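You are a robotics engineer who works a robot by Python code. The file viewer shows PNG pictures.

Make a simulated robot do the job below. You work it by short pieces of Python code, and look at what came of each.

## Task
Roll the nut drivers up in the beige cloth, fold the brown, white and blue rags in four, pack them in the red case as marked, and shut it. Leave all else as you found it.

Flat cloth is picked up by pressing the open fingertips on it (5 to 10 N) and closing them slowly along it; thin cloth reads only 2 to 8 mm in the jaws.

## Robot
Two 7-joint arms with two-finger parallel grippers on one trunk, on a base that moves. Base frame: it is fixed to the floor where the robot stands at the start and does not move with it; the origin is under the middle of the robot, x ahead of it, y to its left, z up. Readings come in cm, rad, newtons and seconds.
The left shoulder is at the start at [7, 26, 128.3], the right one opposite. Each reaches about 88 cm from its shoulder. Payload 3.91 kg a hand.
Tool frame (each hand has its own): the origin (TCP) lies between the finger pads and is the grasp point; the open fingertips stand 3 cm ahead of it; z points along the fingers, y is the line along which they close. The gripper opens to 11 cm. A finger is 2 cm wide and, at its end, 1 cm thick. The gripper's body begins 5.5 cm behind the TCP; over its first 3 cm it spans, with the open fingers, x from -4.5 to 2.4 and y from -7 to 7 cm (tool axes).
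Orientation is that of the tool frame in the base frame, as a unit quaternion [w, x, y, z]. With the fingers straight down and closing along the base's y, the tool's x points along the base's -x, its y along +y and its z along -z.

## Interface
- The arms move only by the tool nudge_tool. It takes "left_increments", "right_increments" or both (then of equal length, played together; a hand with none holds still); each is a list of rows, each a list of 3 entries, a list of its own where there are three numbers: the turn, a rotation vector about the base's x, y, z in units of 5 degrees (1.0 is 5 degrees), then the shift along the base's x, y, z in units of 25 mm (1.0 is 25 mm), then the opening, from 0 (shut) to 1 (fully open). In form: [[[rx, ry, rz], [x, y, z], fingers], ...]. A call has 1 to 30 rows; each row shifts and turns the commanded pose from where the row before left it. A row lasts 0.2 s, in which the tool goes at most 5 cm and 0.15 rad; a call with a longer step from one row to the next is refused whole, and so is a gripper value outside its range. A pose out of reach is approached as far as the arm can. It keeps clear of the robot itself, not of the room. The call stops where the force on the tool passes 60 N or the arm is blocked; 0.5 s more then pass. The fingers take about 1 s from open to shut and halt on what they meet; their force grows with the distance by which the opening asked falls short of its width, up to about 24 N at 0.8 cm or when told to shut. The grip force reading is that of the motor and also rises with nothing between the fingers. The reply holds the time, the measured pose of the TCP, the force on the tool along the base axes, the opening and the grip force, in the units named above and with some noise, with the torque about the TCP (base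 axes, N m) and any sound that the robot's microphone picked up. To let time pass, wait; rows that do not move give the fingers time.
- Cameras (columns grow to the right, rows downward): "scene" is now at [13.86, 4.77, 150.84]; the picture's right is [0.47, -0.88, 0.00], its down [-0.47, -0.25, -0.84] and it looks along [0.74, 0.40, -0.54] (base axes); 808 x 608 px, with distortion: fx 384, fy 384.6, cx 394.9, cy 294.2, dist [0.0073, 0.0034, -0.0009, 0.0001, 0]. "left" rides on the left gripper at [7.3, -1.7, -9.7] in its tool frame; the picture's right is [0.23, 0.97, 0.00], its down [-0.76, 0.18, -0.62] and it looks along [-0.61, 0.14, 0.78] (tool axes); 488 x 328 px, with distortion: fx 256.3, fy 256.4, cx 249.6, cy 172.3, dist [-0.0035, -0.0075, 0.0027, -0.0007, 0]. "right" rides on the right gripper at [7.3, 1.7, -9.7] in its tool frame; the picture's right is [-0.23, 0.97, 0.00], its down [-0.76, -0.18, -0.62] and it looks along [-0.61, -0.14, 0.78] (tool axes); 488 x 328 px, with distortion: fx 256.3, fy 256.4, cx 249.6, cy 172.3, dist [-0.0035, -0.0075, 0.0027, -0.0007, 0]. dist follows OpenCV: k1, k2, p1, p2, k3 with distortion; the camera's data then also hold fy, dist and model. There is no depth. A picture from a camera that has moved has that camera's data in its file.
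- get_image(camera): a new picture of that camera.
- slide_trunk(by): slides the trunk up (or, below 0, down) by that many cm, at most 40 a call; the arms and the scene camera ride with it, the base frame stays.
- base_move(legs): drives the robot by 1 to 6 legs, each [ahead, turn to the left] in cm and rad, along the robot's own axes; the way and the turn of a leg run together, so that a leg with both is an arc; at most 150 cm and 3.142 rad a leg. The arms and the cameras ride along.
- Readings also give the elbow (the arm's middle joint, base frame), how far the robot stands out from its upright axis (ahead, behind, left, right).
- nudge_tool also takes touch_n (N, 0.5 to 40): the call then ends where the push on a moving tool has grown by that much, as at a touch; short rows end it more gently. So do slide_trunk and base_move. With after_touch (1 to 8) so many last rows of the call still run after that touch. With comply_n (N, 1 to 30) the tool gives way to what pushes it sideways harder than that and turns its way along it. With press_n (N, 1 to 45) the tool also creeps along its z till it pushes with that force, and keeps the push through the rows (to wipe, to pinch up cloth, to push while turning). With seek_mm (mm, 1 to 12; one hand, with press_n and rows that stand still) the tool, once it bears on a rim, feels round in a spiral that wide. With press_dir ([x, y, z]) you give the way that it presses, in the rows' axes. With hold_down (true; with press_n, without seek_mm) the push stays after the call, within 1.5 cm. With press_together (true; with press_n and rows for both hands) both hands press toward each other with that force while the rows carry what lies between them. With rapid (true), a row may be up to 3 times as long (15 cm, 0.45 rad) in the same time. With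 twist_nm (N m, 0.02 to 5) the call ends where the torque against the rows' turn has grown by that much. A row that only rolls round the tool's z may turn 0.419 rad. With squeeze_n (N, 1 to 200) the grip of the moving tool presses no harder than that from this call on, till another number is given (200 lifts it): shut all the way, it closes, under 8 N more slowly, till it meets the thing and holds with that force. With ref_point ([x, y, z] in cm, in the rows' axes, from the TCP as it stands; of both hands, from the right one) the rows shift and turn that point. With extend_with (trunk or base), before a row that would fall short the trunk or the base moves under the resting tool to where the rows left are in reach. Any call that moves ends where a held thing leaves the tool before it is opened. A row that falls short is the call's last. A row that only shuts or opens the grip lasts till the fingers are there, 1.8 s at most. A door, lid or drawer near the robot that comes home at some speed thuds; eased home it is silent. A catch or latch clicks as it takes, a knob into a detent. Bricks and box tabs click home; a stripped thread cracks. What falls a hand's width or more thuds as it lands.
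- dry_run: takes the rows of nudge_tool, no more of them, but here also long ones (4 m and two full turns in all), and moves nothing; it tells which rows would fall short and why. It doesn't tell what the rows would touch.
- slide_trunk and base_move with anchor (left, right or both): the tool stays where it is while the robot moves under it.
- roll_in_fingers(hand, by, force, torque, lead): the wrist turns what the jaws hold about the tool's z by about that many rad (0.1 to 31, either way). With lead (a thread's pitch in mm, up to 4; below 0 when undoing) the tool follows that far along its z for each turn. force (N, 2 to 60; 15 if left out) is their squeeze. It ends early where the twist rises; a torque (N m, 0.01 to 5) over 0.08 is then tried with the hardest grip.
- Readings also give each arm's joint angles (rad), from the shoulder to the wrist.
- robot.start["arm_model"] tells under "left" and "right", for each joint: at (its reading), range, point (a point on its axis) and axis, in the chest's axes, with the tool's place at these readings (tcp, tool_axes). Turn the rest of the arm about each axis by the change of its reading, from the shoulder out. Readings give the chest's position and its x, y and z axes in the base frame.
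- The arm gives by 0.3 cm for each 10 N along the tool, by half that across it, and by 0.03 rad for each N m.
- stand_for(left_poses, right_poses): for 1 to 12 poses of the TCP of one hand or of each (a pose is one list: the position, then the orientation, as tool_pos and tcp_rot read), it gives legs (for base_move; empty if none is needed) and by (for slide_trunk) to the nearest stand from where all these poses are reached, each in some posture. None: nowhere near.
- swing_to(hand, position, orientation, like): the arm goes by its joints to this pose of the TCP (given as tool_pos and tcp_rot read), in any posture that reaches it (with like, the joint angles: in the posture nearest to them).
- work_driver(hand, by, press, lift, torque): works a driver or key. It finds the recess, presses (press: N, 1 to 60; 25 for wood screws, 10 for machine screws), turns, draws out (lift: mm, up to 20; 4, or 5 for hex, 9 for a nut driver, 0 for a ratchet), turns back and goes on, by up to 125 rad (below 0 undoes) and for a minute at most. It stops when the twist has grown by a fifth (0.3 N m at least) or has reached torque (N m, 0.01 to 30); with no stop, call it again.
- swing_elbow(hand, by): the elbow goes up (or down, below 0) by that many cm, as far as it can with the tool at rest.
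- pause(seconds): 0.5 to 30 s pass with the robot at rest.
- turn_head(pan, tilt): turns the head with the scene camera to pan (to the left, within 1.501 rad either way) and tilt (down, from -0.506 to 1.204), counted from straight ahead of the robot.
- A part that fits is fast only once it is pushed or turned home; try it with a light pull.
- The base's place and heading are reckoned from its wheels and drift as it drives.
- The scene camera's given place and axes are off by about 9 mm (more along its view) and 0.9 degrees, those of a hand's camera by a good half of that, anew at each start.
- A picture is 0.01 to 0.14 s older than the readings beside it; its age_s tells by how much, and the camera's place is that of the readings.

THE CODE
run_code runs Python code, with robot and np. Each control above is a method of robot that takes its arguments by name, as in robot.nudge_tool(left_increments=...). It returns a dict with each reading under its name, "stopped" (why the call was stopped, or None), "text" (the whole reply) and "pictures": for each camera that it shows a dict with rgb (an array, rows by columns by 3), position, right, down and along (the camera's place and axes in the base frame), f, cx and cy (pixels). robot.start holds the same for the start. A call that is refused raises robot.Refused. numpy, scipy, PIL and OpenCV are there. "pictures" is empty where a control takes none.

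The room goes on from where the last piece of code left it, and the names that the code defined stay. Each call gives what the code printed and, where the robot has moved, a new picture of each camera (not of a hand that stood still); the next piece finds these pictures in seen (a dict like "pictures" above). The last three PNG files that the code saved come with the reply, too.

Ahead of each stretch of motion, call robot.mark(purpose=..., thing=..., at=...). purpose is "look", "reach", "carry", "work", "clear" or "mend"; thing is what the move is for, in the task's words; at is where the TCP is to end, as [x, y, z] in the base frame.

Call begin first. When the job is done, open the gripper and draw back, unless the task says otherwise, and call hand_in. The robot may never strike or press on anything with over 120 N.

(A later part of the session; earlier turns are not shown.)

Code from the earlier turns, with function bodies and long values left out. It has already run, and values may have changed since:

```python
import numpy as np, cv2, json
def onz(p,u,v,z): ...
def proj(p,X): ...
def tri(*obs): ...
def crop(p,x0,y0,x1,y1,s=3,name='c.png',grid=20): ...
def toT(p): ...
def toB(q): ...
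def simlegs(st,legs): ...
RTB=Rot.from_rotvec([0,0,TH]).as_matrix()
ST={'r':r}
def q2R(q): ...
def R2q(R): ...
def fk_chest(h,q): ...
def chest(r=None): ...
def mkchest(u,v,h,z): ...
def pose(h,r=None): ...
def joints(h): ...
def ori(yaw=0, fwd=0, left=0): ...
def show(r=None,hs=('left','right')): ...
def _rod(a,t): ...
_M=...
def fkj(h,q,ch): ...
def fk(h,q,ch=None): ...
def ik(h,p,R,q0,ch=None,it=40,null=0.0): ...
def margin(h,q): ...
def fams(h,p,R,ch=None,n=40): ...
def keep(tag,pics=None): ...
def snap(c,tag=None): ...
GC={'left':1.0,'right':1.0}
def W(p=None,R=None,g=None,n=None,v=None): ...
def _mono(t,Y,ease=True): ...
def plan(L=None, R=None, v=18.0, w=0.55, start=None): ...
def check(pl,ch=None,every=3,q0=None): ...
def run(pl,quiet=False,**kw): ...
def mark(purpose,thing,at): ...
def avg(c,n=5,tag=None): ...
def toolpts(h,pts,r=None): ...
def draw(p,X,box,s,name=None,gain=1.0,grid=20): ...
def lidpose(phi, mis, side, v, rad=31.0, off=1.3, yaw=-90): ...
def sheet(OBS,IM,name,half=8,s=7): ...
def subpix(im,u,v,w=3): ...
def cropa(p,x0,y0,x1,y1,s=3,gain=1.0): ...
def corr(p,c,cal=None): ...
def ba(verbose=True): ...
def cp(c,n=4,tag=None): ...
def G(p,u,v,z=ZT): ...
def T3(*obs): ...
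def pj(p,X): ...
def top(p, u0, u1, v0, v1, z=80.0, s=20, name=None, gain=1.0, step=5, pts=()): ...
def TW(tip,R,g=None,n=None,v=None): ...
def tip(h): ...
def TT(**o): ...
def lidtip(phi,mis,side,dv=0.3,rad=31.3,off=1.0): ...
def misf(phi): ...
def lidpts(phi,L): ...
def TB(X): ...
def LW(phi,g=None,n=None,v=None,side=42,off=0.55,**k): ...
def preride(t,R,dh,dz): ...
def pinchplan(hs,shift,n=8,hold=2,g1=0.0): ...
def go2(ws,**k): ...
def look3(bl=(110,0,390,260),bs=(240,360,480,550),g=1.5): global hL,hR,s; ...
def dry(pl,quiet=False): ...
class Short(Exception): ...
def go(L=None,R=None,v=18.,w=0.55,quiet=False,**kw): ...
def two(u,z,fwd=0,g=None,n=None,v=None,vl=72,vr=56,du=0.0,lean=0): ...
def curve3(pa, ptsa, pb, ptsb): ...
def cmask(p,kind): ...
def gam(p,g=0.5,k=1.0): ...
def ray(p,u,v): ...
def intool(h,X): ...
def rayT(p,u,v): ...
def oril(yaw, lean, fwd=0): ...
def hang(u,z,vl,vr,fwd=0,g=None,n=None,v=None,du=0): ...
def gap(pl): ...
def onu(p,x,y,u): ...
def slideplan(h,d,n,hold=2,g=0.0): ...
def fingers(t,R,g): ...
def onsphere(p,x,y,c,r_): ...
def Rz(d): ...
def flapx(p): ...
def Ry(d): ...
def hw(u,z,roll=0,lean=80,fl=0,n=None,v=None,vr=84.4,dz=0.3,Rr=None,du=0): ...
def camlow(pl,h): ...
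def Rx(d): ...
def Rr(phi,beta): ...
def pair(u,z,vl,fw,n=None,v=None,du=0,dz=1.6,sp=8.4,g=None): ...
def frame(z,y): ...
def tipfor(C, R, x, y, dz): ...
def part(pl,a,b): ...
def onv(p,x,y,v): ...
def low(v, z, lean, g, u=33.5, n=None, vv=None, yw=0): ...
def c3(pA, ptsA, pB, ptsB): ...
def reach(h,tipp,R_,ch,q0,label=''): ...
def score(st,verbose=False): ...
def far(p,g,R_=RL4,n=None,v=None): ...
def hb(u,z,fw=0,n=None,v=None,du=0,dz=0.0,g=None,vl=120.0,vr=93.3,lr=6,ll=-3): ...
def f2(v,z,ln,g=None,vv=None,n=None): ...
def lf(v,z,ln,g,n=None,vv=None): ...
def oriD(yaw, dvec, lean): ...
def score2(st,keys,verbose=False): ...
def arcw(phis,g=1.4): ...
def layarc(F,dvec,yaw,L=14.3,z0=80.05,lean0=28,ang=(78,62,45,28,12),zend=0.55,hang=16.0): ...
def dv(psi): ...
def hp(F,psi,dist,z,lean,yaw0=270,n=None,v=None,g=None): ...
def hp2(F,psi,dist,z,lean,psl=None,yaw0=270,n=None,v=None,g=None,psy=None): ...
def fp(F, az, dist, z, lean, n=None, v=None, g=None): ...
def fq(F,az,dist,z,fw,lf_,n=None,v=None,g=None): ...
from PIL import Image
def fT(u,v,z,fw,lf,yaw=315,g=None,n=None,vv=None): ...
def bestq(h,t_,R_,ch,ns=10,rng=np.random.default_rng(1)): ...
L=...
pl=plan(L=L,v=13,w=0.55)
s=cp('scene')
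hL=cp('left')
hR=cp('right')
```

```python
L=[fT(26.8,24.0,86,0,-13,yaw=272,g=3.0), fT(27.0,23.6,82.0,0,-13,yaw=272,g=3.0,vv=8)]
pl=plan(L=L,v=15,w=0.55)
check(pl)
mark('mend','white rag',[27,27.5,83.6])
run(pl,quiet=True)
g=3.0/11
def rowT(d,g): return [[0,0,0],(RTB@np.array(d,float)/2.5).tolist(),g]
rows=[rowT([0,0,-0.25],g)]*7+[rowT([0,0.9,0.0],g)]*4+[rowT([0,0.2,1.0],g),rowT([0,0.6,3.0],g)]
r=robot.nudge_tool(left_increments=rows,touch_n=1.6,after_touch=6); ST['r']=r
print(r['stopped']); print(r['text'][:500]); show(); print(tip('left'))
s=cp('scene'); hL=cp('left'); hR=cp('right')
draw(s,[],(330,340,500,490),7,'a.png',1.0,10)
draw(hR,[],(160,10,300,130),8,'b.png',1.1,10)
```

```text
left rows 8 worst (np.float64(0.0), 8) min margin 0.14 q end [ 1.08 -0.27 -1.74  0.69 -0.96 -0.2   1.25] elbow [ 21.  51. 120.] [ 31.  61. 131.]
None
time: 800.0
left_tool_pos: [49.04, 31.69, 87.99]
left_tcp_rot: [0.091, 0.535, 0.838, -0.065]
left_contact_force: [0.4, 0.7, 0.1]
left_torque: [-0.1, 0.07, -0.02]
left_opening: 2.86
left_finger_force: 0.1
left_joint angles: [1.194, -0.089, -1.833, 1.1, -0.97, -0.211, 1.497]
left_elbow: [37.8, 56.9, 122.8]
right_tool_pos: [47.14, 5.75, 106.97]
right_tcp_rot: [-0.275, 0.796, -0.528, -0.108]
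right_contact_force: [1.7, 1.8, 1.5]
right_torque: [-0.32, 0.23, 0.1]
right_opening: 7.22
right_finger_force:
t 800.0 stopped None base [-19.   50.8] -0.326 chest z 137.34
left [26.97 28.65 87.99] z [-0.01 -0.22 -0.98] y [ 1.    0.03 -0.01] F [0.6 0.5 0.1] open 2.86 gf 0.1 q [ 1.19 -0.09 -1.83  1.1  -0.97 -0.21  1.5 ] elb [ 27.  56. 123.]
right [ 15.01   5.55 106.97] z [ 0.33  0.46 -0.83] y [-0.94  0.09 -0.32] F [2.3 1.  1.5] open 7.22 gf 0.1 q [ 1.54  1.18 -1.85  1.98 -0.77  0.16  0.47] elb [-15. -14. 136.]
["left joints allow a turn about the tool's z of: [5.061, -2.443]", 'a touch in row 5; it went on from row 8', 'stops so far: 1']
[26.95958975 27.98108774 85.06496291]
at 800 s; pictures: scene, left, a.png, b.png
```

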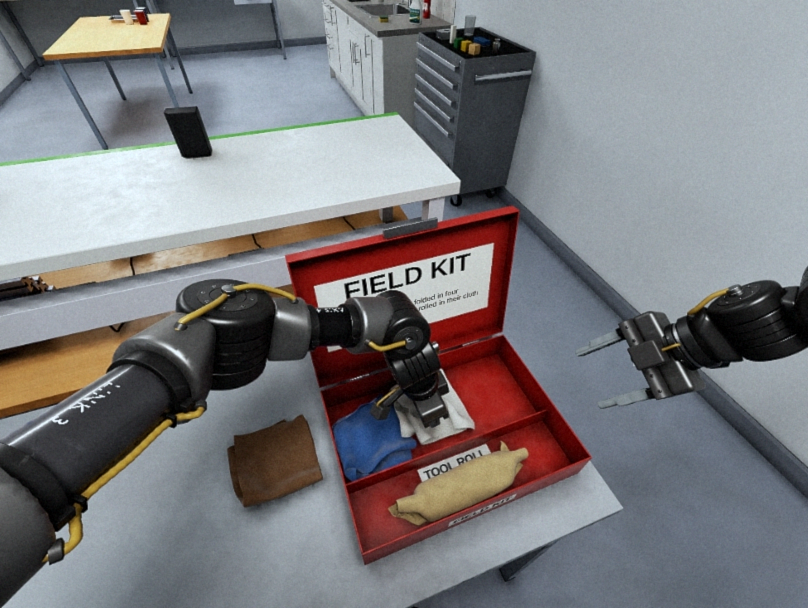

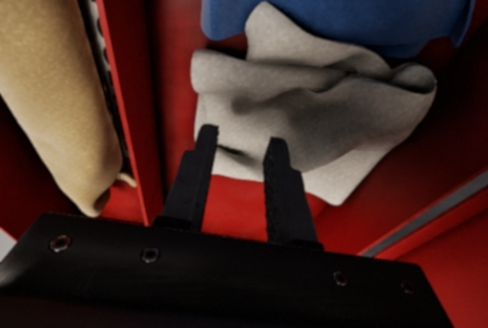

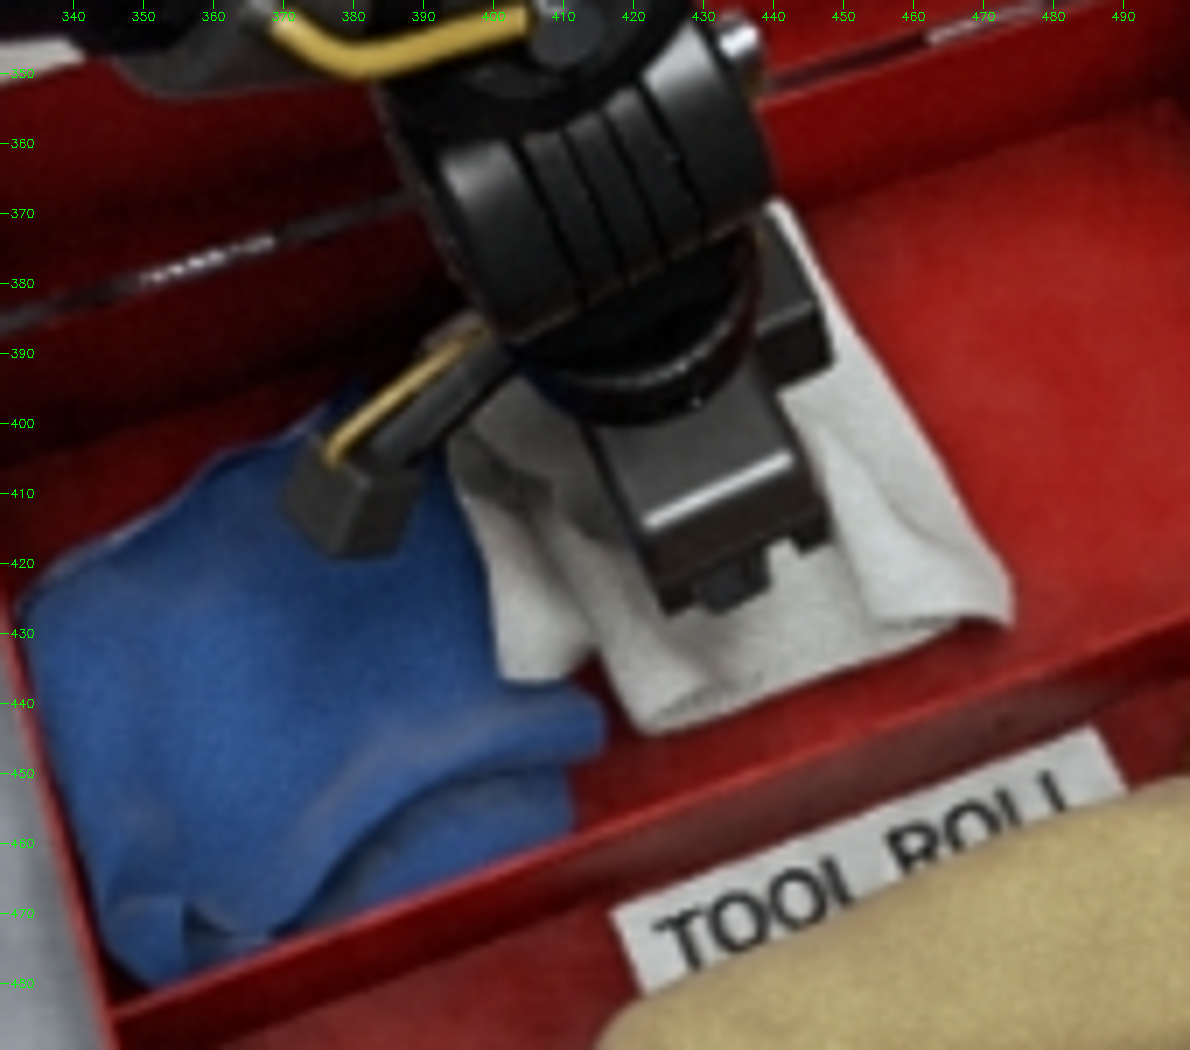

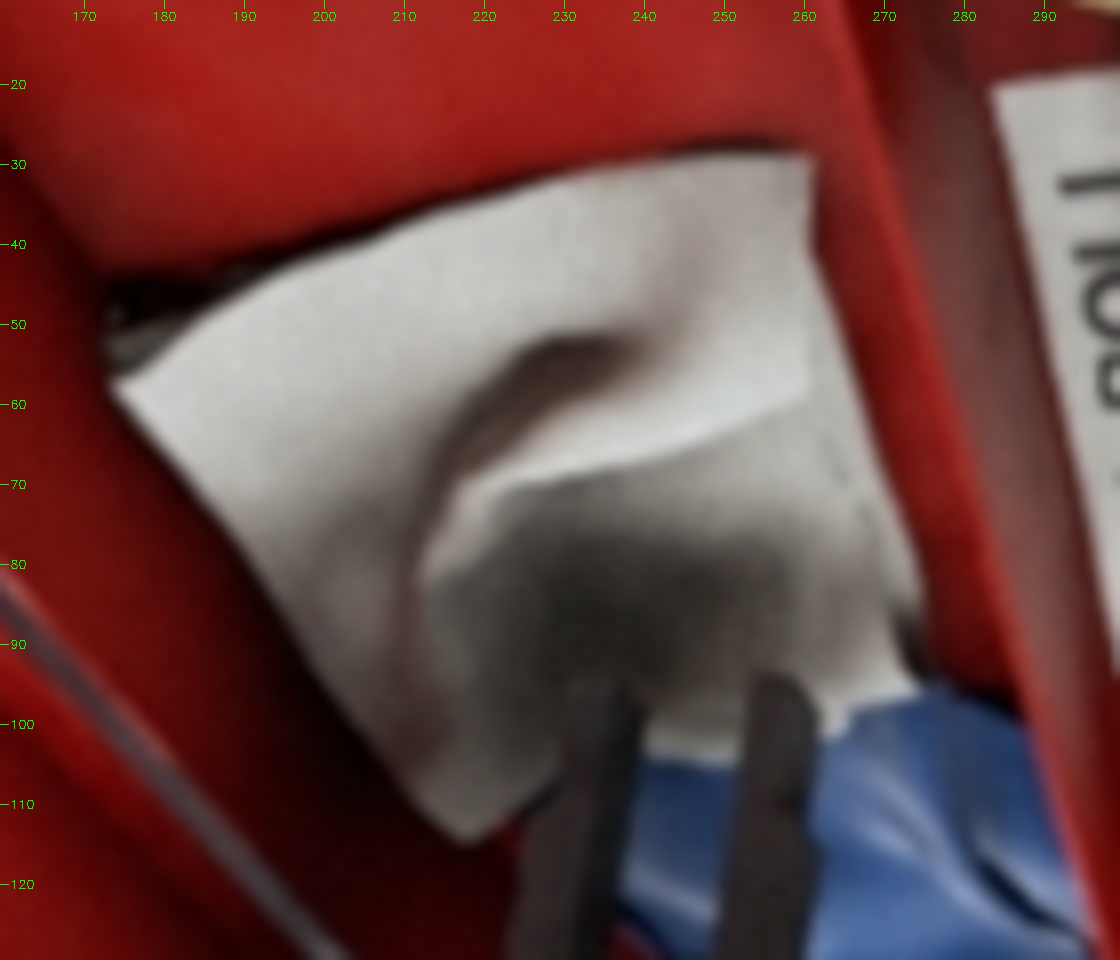

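```python
L=[fT(26,34,96,0,-14,yaw=272,g=4), fT(27,52,103,0,-18,yaw=272,g=5), fT(29,70,105,0,-24,yaw=272,g=5)]
R=[TW([14,9,104.5],ori(-285,14,20),7.2), TW([10.5,15,103],ori(-310,6,12),7.2)]
pl=plan(L=L,R=R,v=18,w=0.55)
check(pl); print(gap(pl))
```

```text
left rows 16 worst (np.float64(0.0), 16) min margin 0.23 q end [ 1.48  1.31 -1.68  2.24 -1.03 -0.    1.26] elbow [ 19.  56. 122.] [ 34. 103. 136.]
right rows 16 worst (np.float64(0.0), 16) min margin 0.22 q end [ 1.58  0.89 -1.83  2.29 -1.14 -0.15  1.72] elbow [-15. -14. 135.] [ -5. -10. 137.]
[30.7 29.8 28.9 28.5 29.  30.  31.4 33.1 35.3 37.7 40.5 43.7 47.3 51.
 54.3 56.8 58.1]
at 800 s; pictures: none, as the robot has not moved
```

```python
mark('clear','white rag',[29,71,107.7])
run(pl)
s=cp('scene'); hL=cp('left'); hR=cp('right')
top(s,2,45,0,75,z=81,s=18,name='a.png',gain=1.0,step=5)
top(hL,17,42,46,74,z=80.8,s=36,name='b.png',gain=1.5,step=2)
draw(s,[],(210,400,340,520),8,'c.png',1.6,10)
```

```text
t 803.7 stopped None base [-19.   50.8] -0.326 chest z 137.28
left [ 28.96  71.26 107.73] z [ 0.   -0.41 -0.91] y [ 1.    0.03 -0.01] F [ 0.6  0.3 -0.1] open 4.86 gf 0.1 q [ 1.41  1.31 -1.59  2.25 -1.06 -0.01  1.26] elb [ 19. 103. 135.]
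right [ 10.17  14.39 105.97] z [ 0.1   0.21 -0.97] y [-0.77  0.64  0.05] F [1.6 0.9 0.4] open 7.22 gf 0.2 q [ 1.6   0.89 -1.86  2.3  -1.12 -0.15  1.72] elb [ -5. -10. 137.]
["left joints allow a turn about the tool's z of: [4.189, -1.745]", "right joints allow a turn about the tool's z of: [1.222, -4.712]", 'stops so far: 1']
at 804 s; pictures: scene, right, left, a.png, b.png, c.png
```

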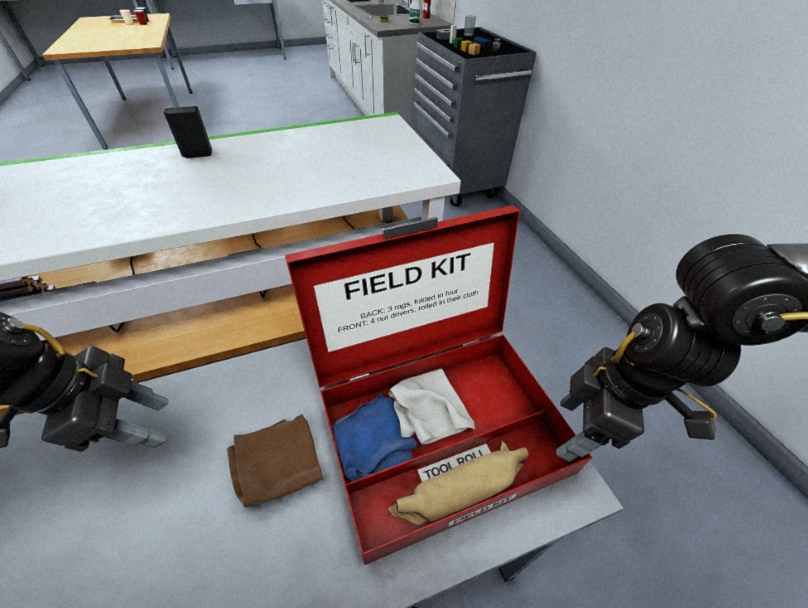

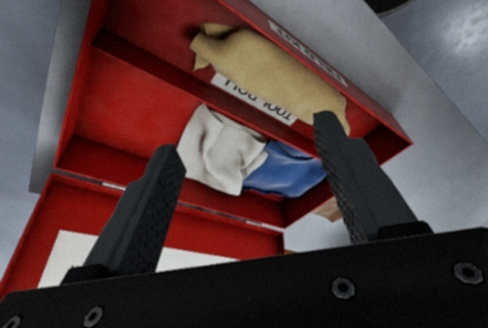

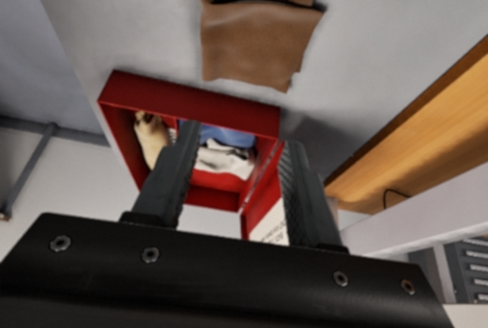

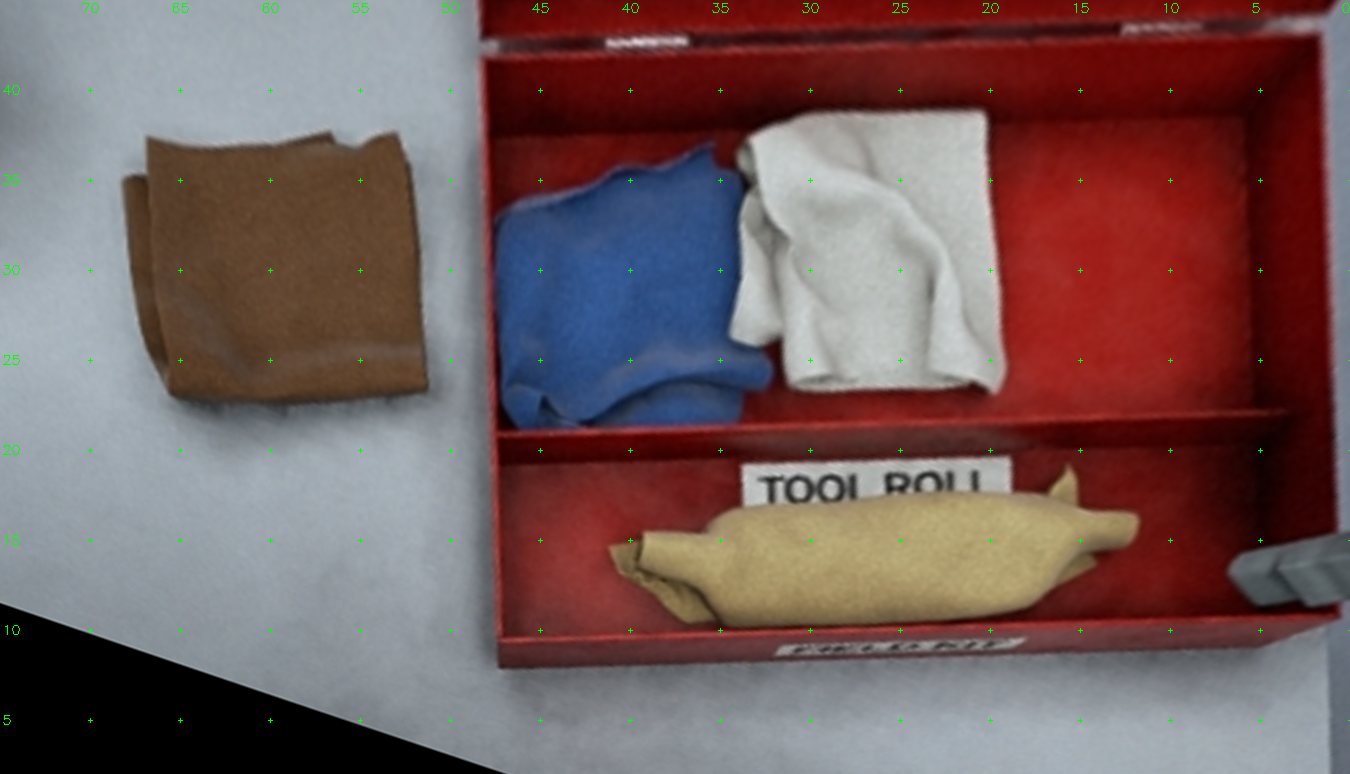

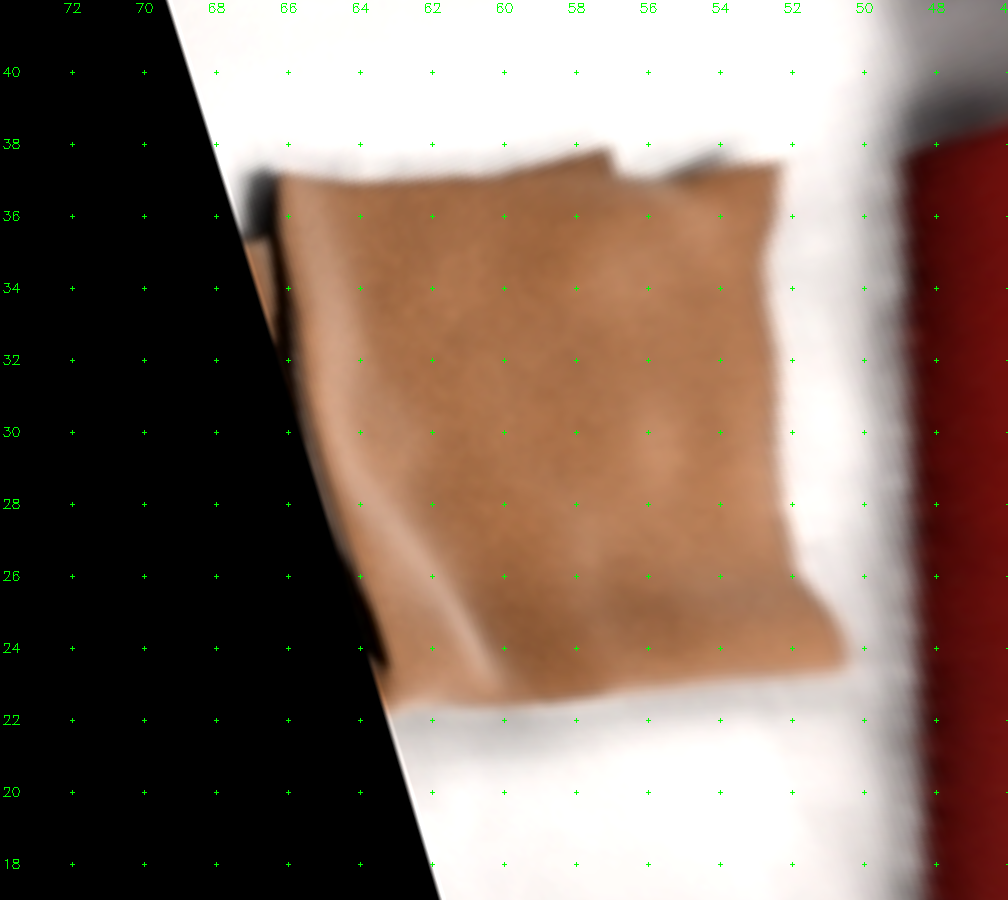

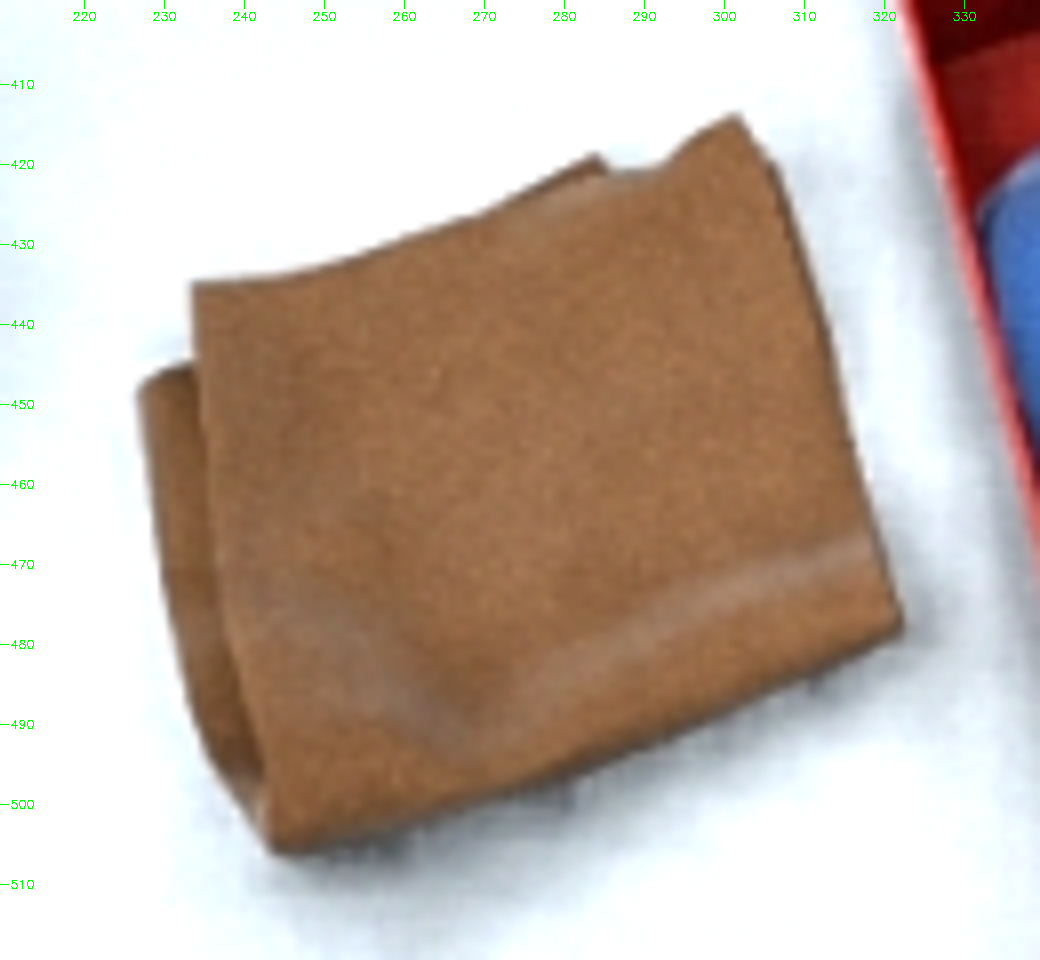

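```python
s_pre=s; hL_pre=hL; hR_pre=hR
mark('reach','brown rag',[24,35,106])
r=robot.base_move(legs=[[0,0.526]]); ST['r']=r
print(r['stopped']); show()
s=cp('scene'); hL=cp('left'); hR=cp('right')
top(s,2,45,0,75,z=81,s=18,name='a.png',gain=1.0,step=5)
print(tip('left'),tip('right'))
```

```text
None
t 805.8 stopped None base [-19.   50.9] 0.206 chest z 137.28
left [ 11.86  92.8  107.72] z [ 0.21 -0.35 -0.91] y [ 0.84  0.54 -0.01] F [0.4 0.8 0. ] open 4.86 gf 0.1 q [ 1.41  1.31 -1.59  2.25 -1.06 -0.01  1.26] elb [-13. 115. 135.]
right [ 24.72  34.33 105.9 ] z [-0.02  0.23 -0.97] y [-0.99  0.16  0.05] F [1.1 1.6 0.4] open 7.22 gf 0.0 q [ 1.6   0.89 -1.86  2.3  -1.12 -0.15  1.73] elb [ 25.   6. 137.]
['stops so far: 1']
[ 12.48923724  91.76339076 104.97694213] [ 24.67164574  35.01963178 102.98184614]
at 806 s; pictures: scene, right, left, a.png
```

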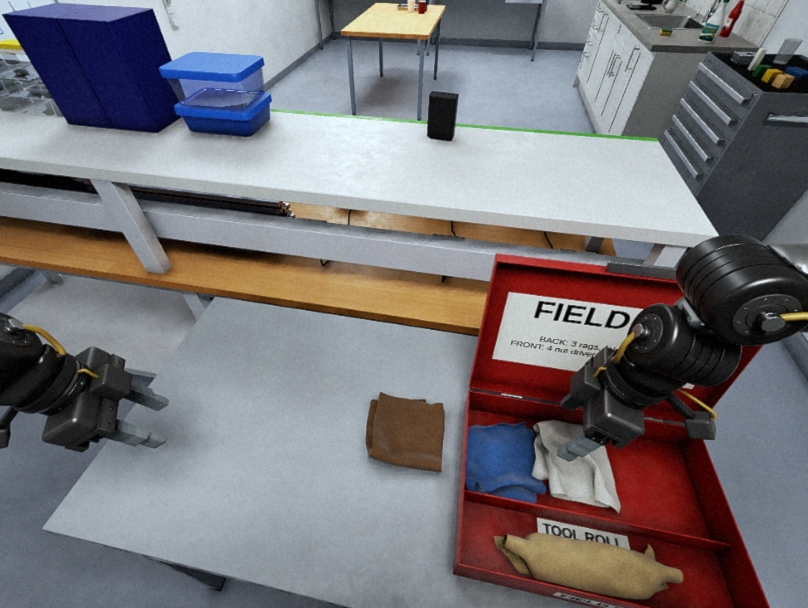

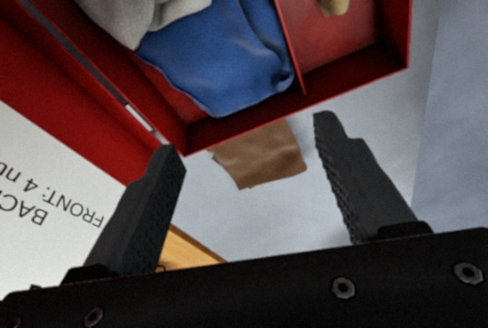

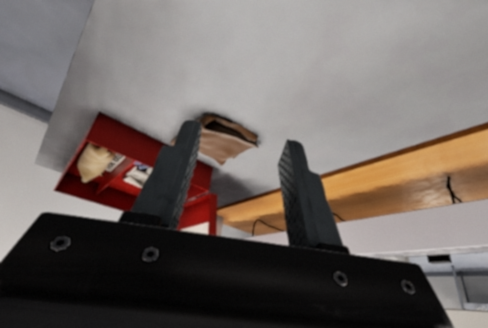

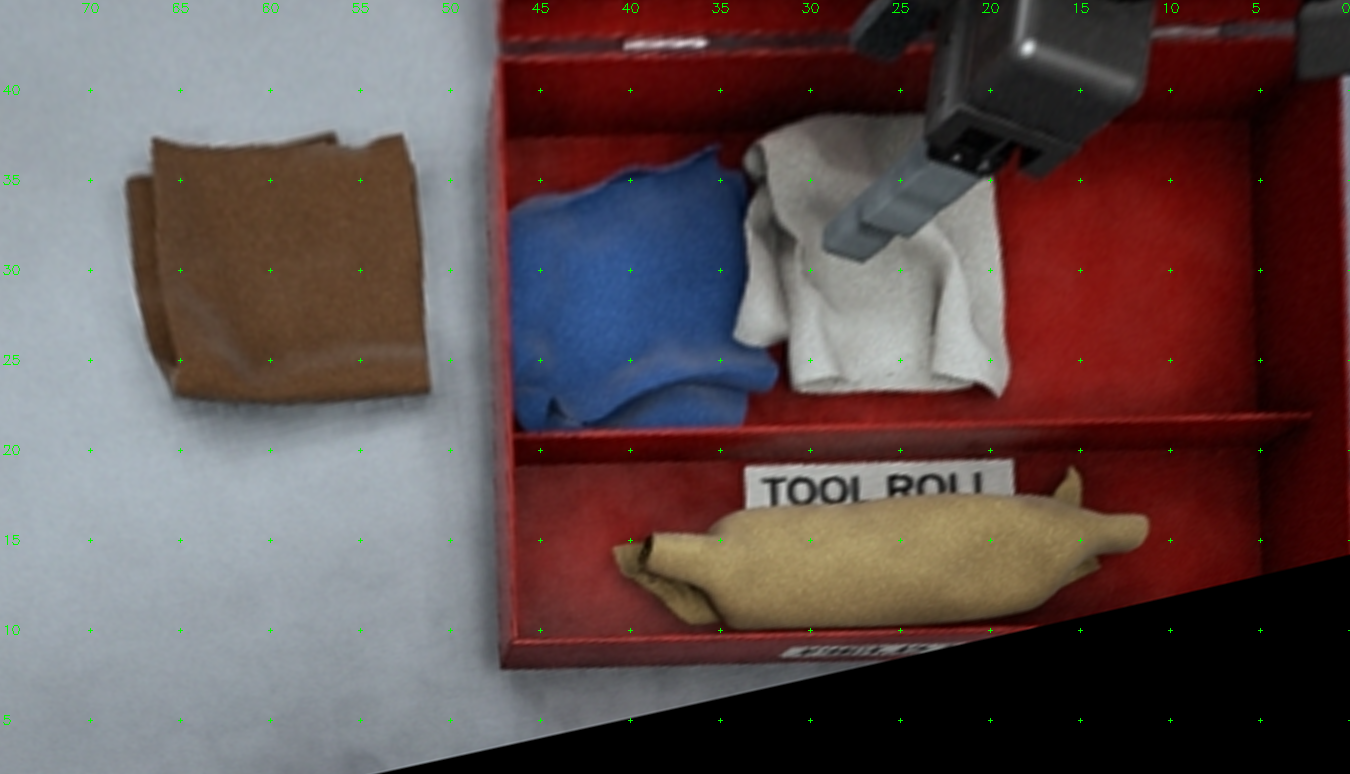

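```python
draw(s,[],(350,380,460,485),10,'a.png',1.6,10)
draw(hL,[],(185,100,275,175),13,'b.png',1.8,10)
draw(hR,[],(200,110,320,200),10,'c.png',1.8,10)
```

```text
at 806 s; pictures: a.png, b.png, c.png
```

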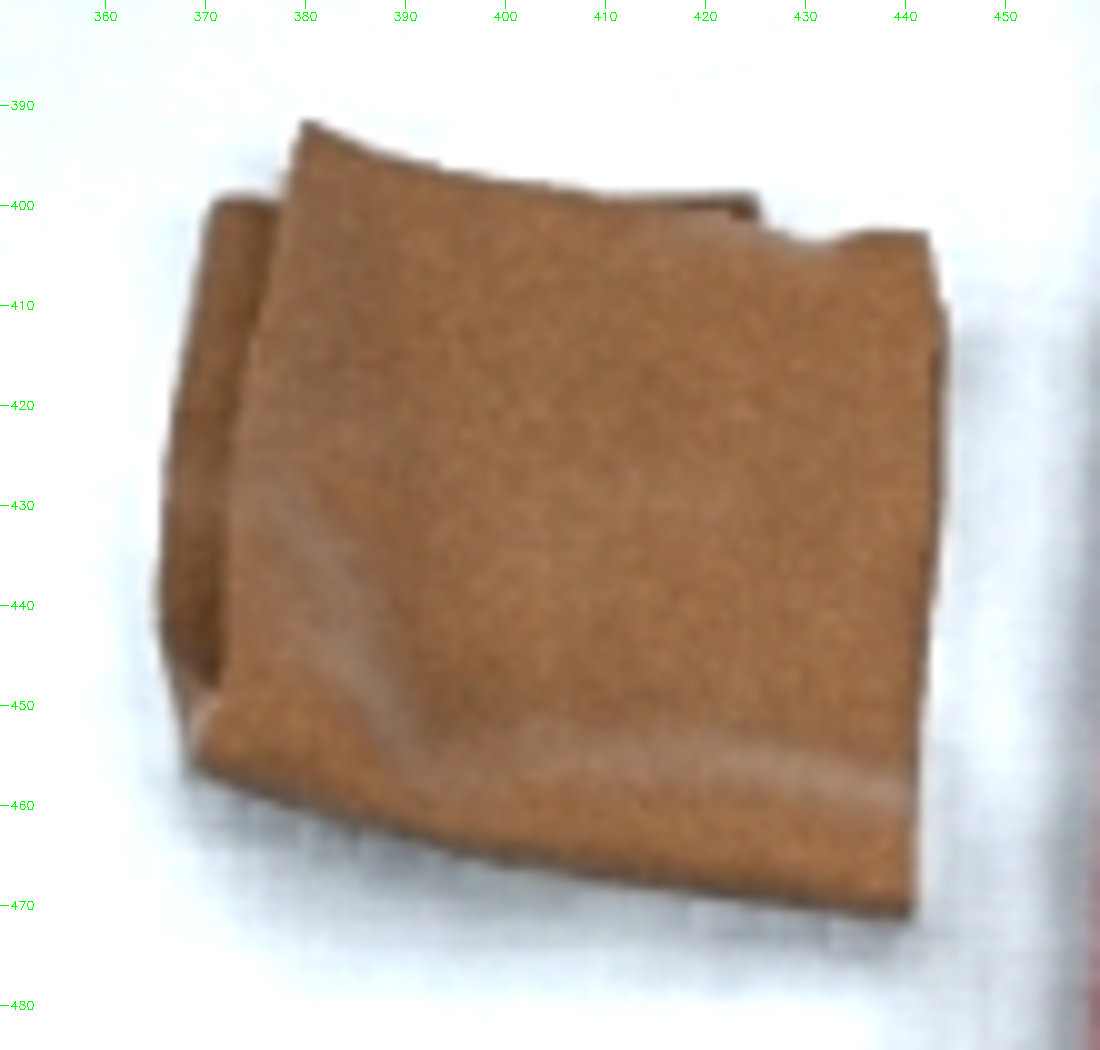

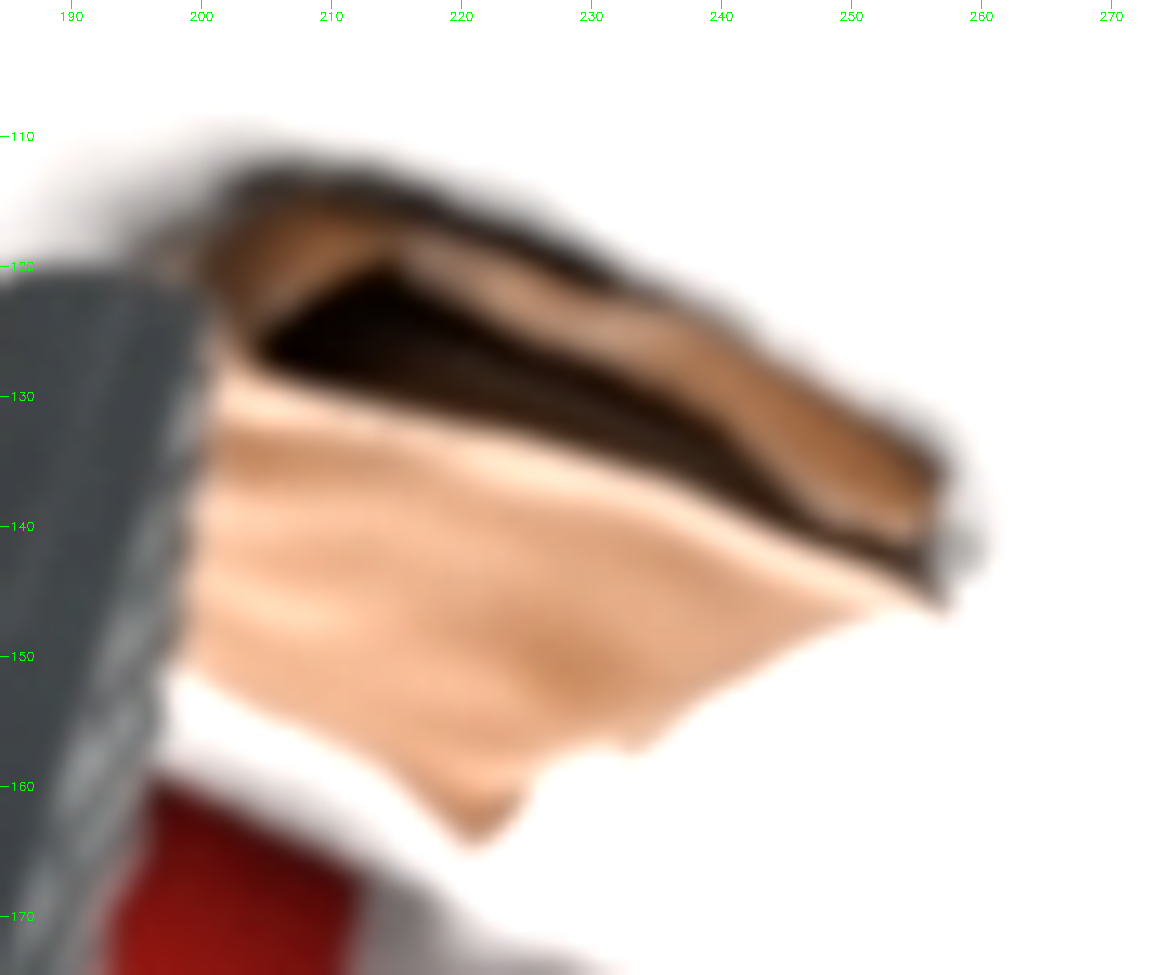

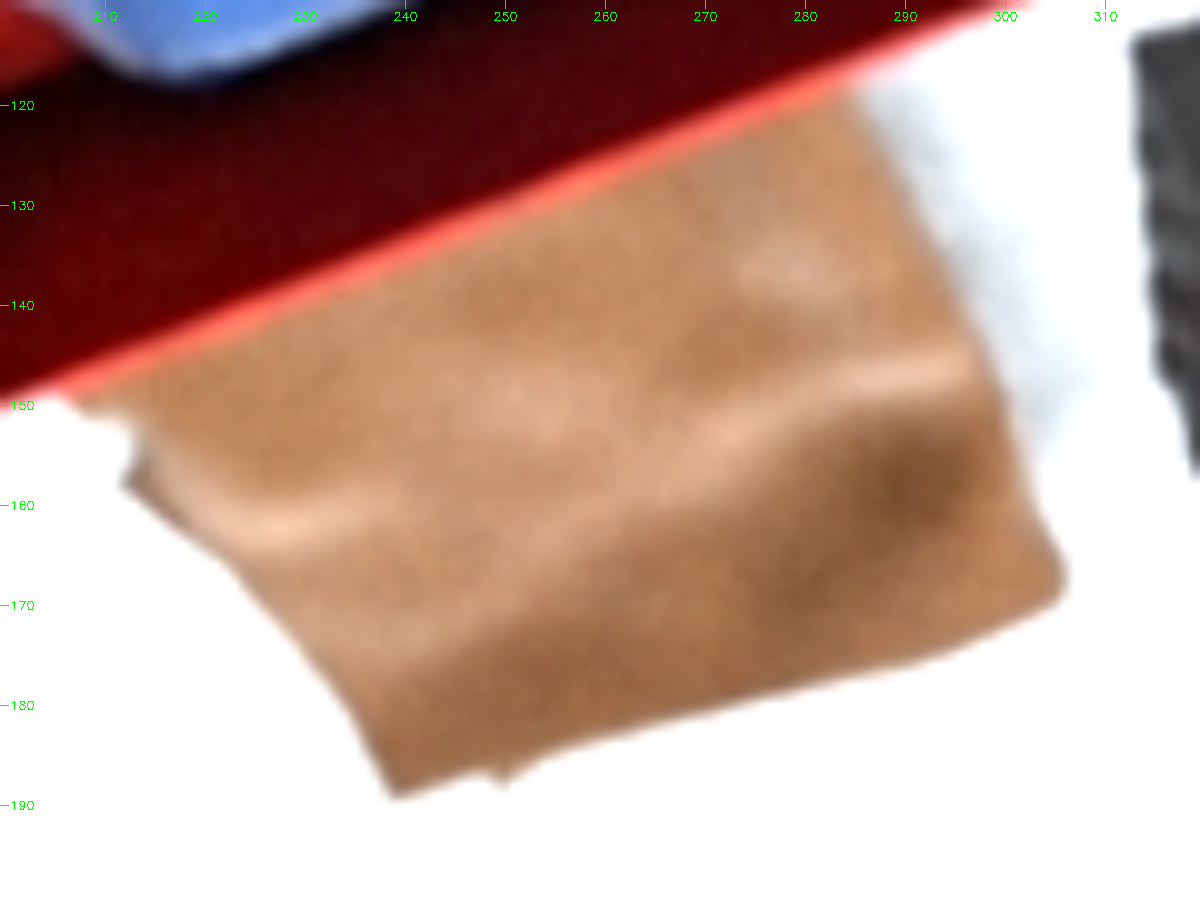

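```python
print('apex top',T3((s,369.5,455),(hR,305.5,168.5)))
print('apex top',T3((s,369.5,455),(hR,305.5,168.5),(s_pre,243.5,505)))
print('low corner',T3((s,365.3,443),(hL,210,114.5)))
print('top crease wing',T3((s,380,391.5),(hR,239,189),(hL,257,146.5)))
print('low crease wing',T3((s,370.7,399.5),(hL,256.5,137)))
print('top free',T3((s,442.3,402.7),(hL,221,164.5)))
print('2nd free',T3((s,425,399),(hL,233.5,157.5),(hR,211.5,158)))
top(s,17,42,46,74,z=81,s=36,name='a.png',gain=1.5,step=2)
```

```text
apex top (array([22.69, 64.94, 82.84]), [0.05, 0.05])
apex top (array([22.68, 65.04, 82.77]), [0.11, 0.05, 0.11])
low corner (array([24.45, 66.44, 81.26]), [0.85, 0.85])
top crease wing (array([36.94, 66.45, 81.37]), [0.18, 0.04, 0.15])
low crease wing (array([35.07, 68.07, 80.57]), [0.17, 0.17])
top free (array([37.52, 52.63, 80.93]), [0.09, 0.09])
2nd free (array([38.11, 56.65, 80.04]), [0.18, 0.12, 0.13])
at 806 s; pictures: a.png
```

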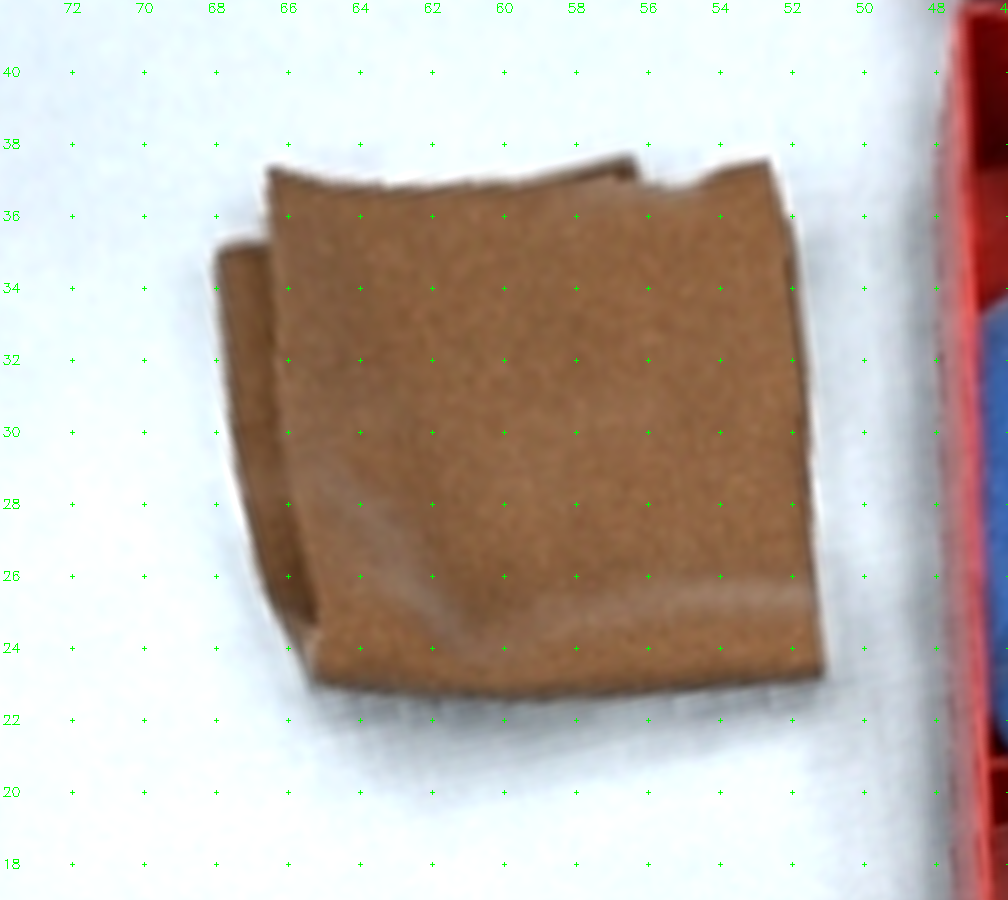

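```python
apx=np.array([22.8,65.2]); inw=np.array([np.cos(np.radians(-42)),np.sin(np.radians(-42))]); cB=apx+2.7*inw
RB=oril(-312,3); print(RB[:,1].round(3),cB)
R=[TW([24,52,99],oril(-298,0),7.2), TW([*(cB+[0,-1.2]),91],oril(-310,2),7.2), TW([*cB,86.0],RB,7.2)]
pl=plan(R=R,v=18,w=0.55)
check(pl)
ok=dry(pl)
if ok:
    mark('reach','brown rag',[*cB,83])
    run(pl)
    s=cp('scene'); hL=cp('left'); hR=cp('right')
    Image.fromarray(np.clip(hR['rgb']*1.4,0,255).astype('uint8')).resize((976,656),Image.LANCZOS).save('a.png')
    top(hR,17,42,50,74,z=82.5,s=36,name='b.png',gain=1.5,step=2)
```

```text
[-0.742  0.668 -0.052] [24.80649103 63.39334736]
right rows 12 worst (np.float64(0.0), 12) min margin 0.22 q end [ 1.26 -0.17 -1.93  1.23 -1.22 -0.23  2.37] elbow [ 25.   5. 125.] [ 31.  43. 138.]
DRY(x1): ['every row is in reach']
t 809.2 stopped None base [-19.   50.9] 0.206 chest z 137.27
right [24.72 63.62 89.02] z [ 0.04 -0.04 -1.  ] y [-0.74  0.67 -0.05] F [ 0.4  0.6 -0.4] open 7.22 gf 0.0 q [ 1.31 -0.19 -2.04  1.25 -1.14 -0.15  2.43] elb [ 25.  44. 127.]
["right joints allow a turn about the tool's z of: [0.698, -5.76]", 'stops so far: 1']
at 809 s; pictures: scene, right, a.png, b.png
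```

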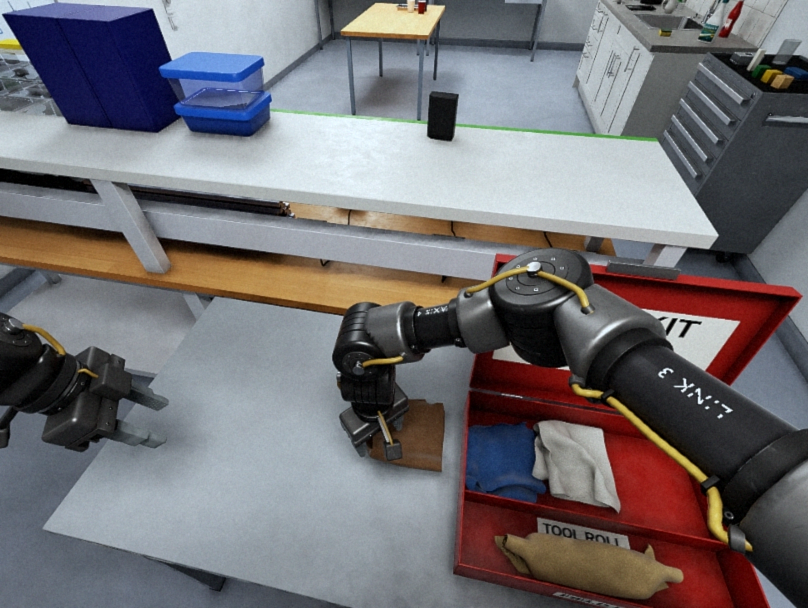

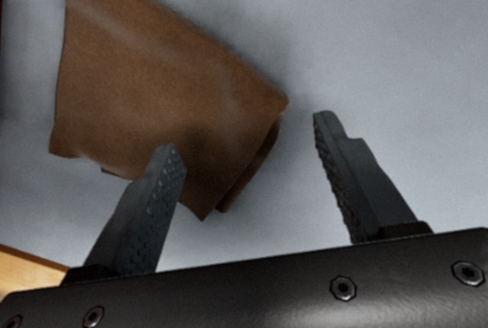

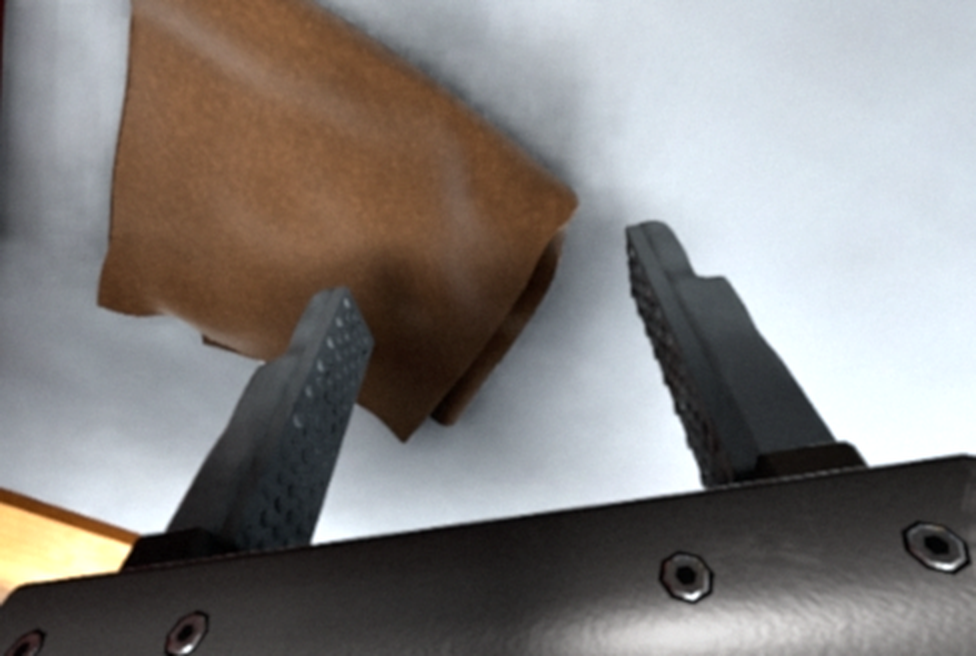

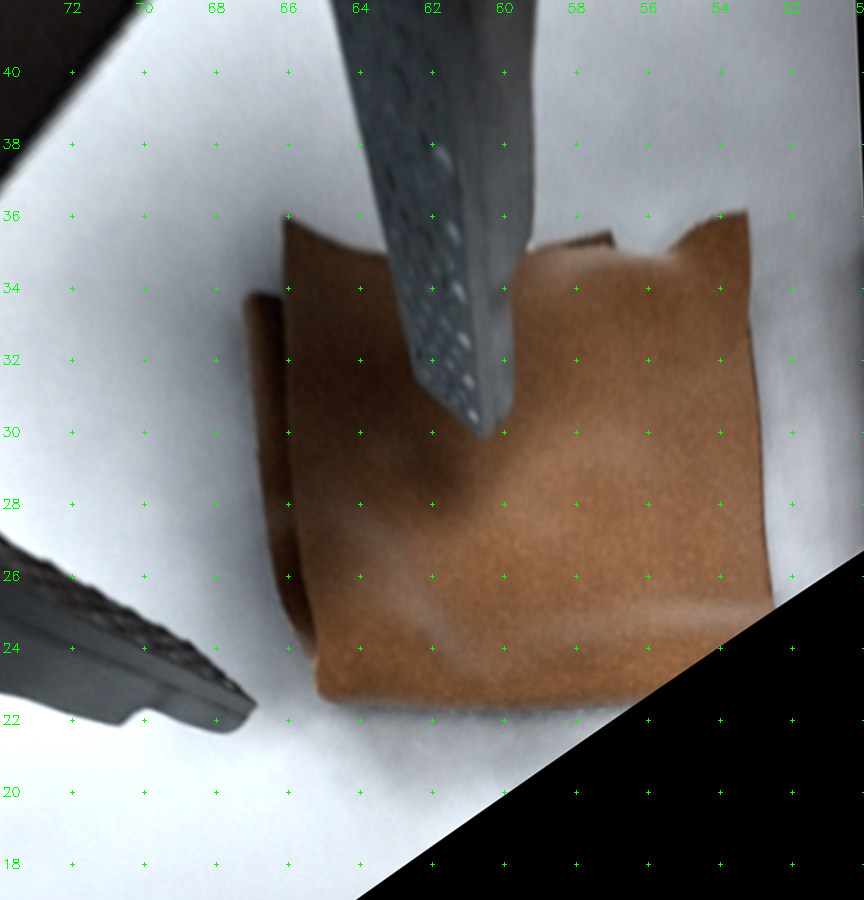

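```python
cB=np.array([22.65,65.15])+2.7*inw
go(R=[TW([*cB,81.3],RB,7.2)],v=9,quiet=True)
g=GC['right']
r=robot.nudge_tool(right_increments=[rowT([0,0,-0.25],g)]*6,touch_n=3); ST['r']=r
print(r['stopped']); show(); print(tip('right'))
hR=cp('right'); hL=cp('left')
Image.fromarray(np.clip(hR['rgb']*1.5,0,255).astype('uint8')).resize((976,656),Image.LANCZOS).save('a.png')
draw(hL,[],(150,80,290,190),8,'b.png',1.6,1000)
```

```text
stopped in row 6 (right hand): the force on the tool changed by as much as was asked; the commanded pose now lies on the row's line, as far along as the tool got
t 812.0 stopped stopped in row 6 (right hand): the force on the tool changed by as much as was asked; the commanded pose now lies on the row's line, as far along as the tool got base [-19.   50.9] 0.206 chest z 137.26
left [ 11.85  92.87 107.7 ] z [ 0.21 -0.35 -0.91] y [ 0.84  0.54 -0.01] F [ 0.5  0.6 -0.1] open 4.86 gf 0.1 q [ 1.41  1.31 -1.59  2.25 -1.06 -0.01  1.26] elb [-13. 115. 135.]
right [24.5  63.53 83.26] z [ 0.04 -0.04 -1.  ] y [-0.74  0.67 -0.06] F [0.3 0.4 0.3] open 7.22 gf 0.1 q [ 1.19 -0.23 -2.1   1.08 -1.05 -0.17  2.32] elb [ 23.  45. 122.]
["right joints allow a turn about the tool's z of: [1.571, -5.585]", 'stops so far: 1', "stopped in row 6 (right hand): the force on the tool changed by as much as was asked; the commanded pose now lies on the row's line, as far along as the tool got"]
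[24.6344301  63.42876585 80.26484557]
at 812 s; pictures: scene, right, a.png, b.png
```

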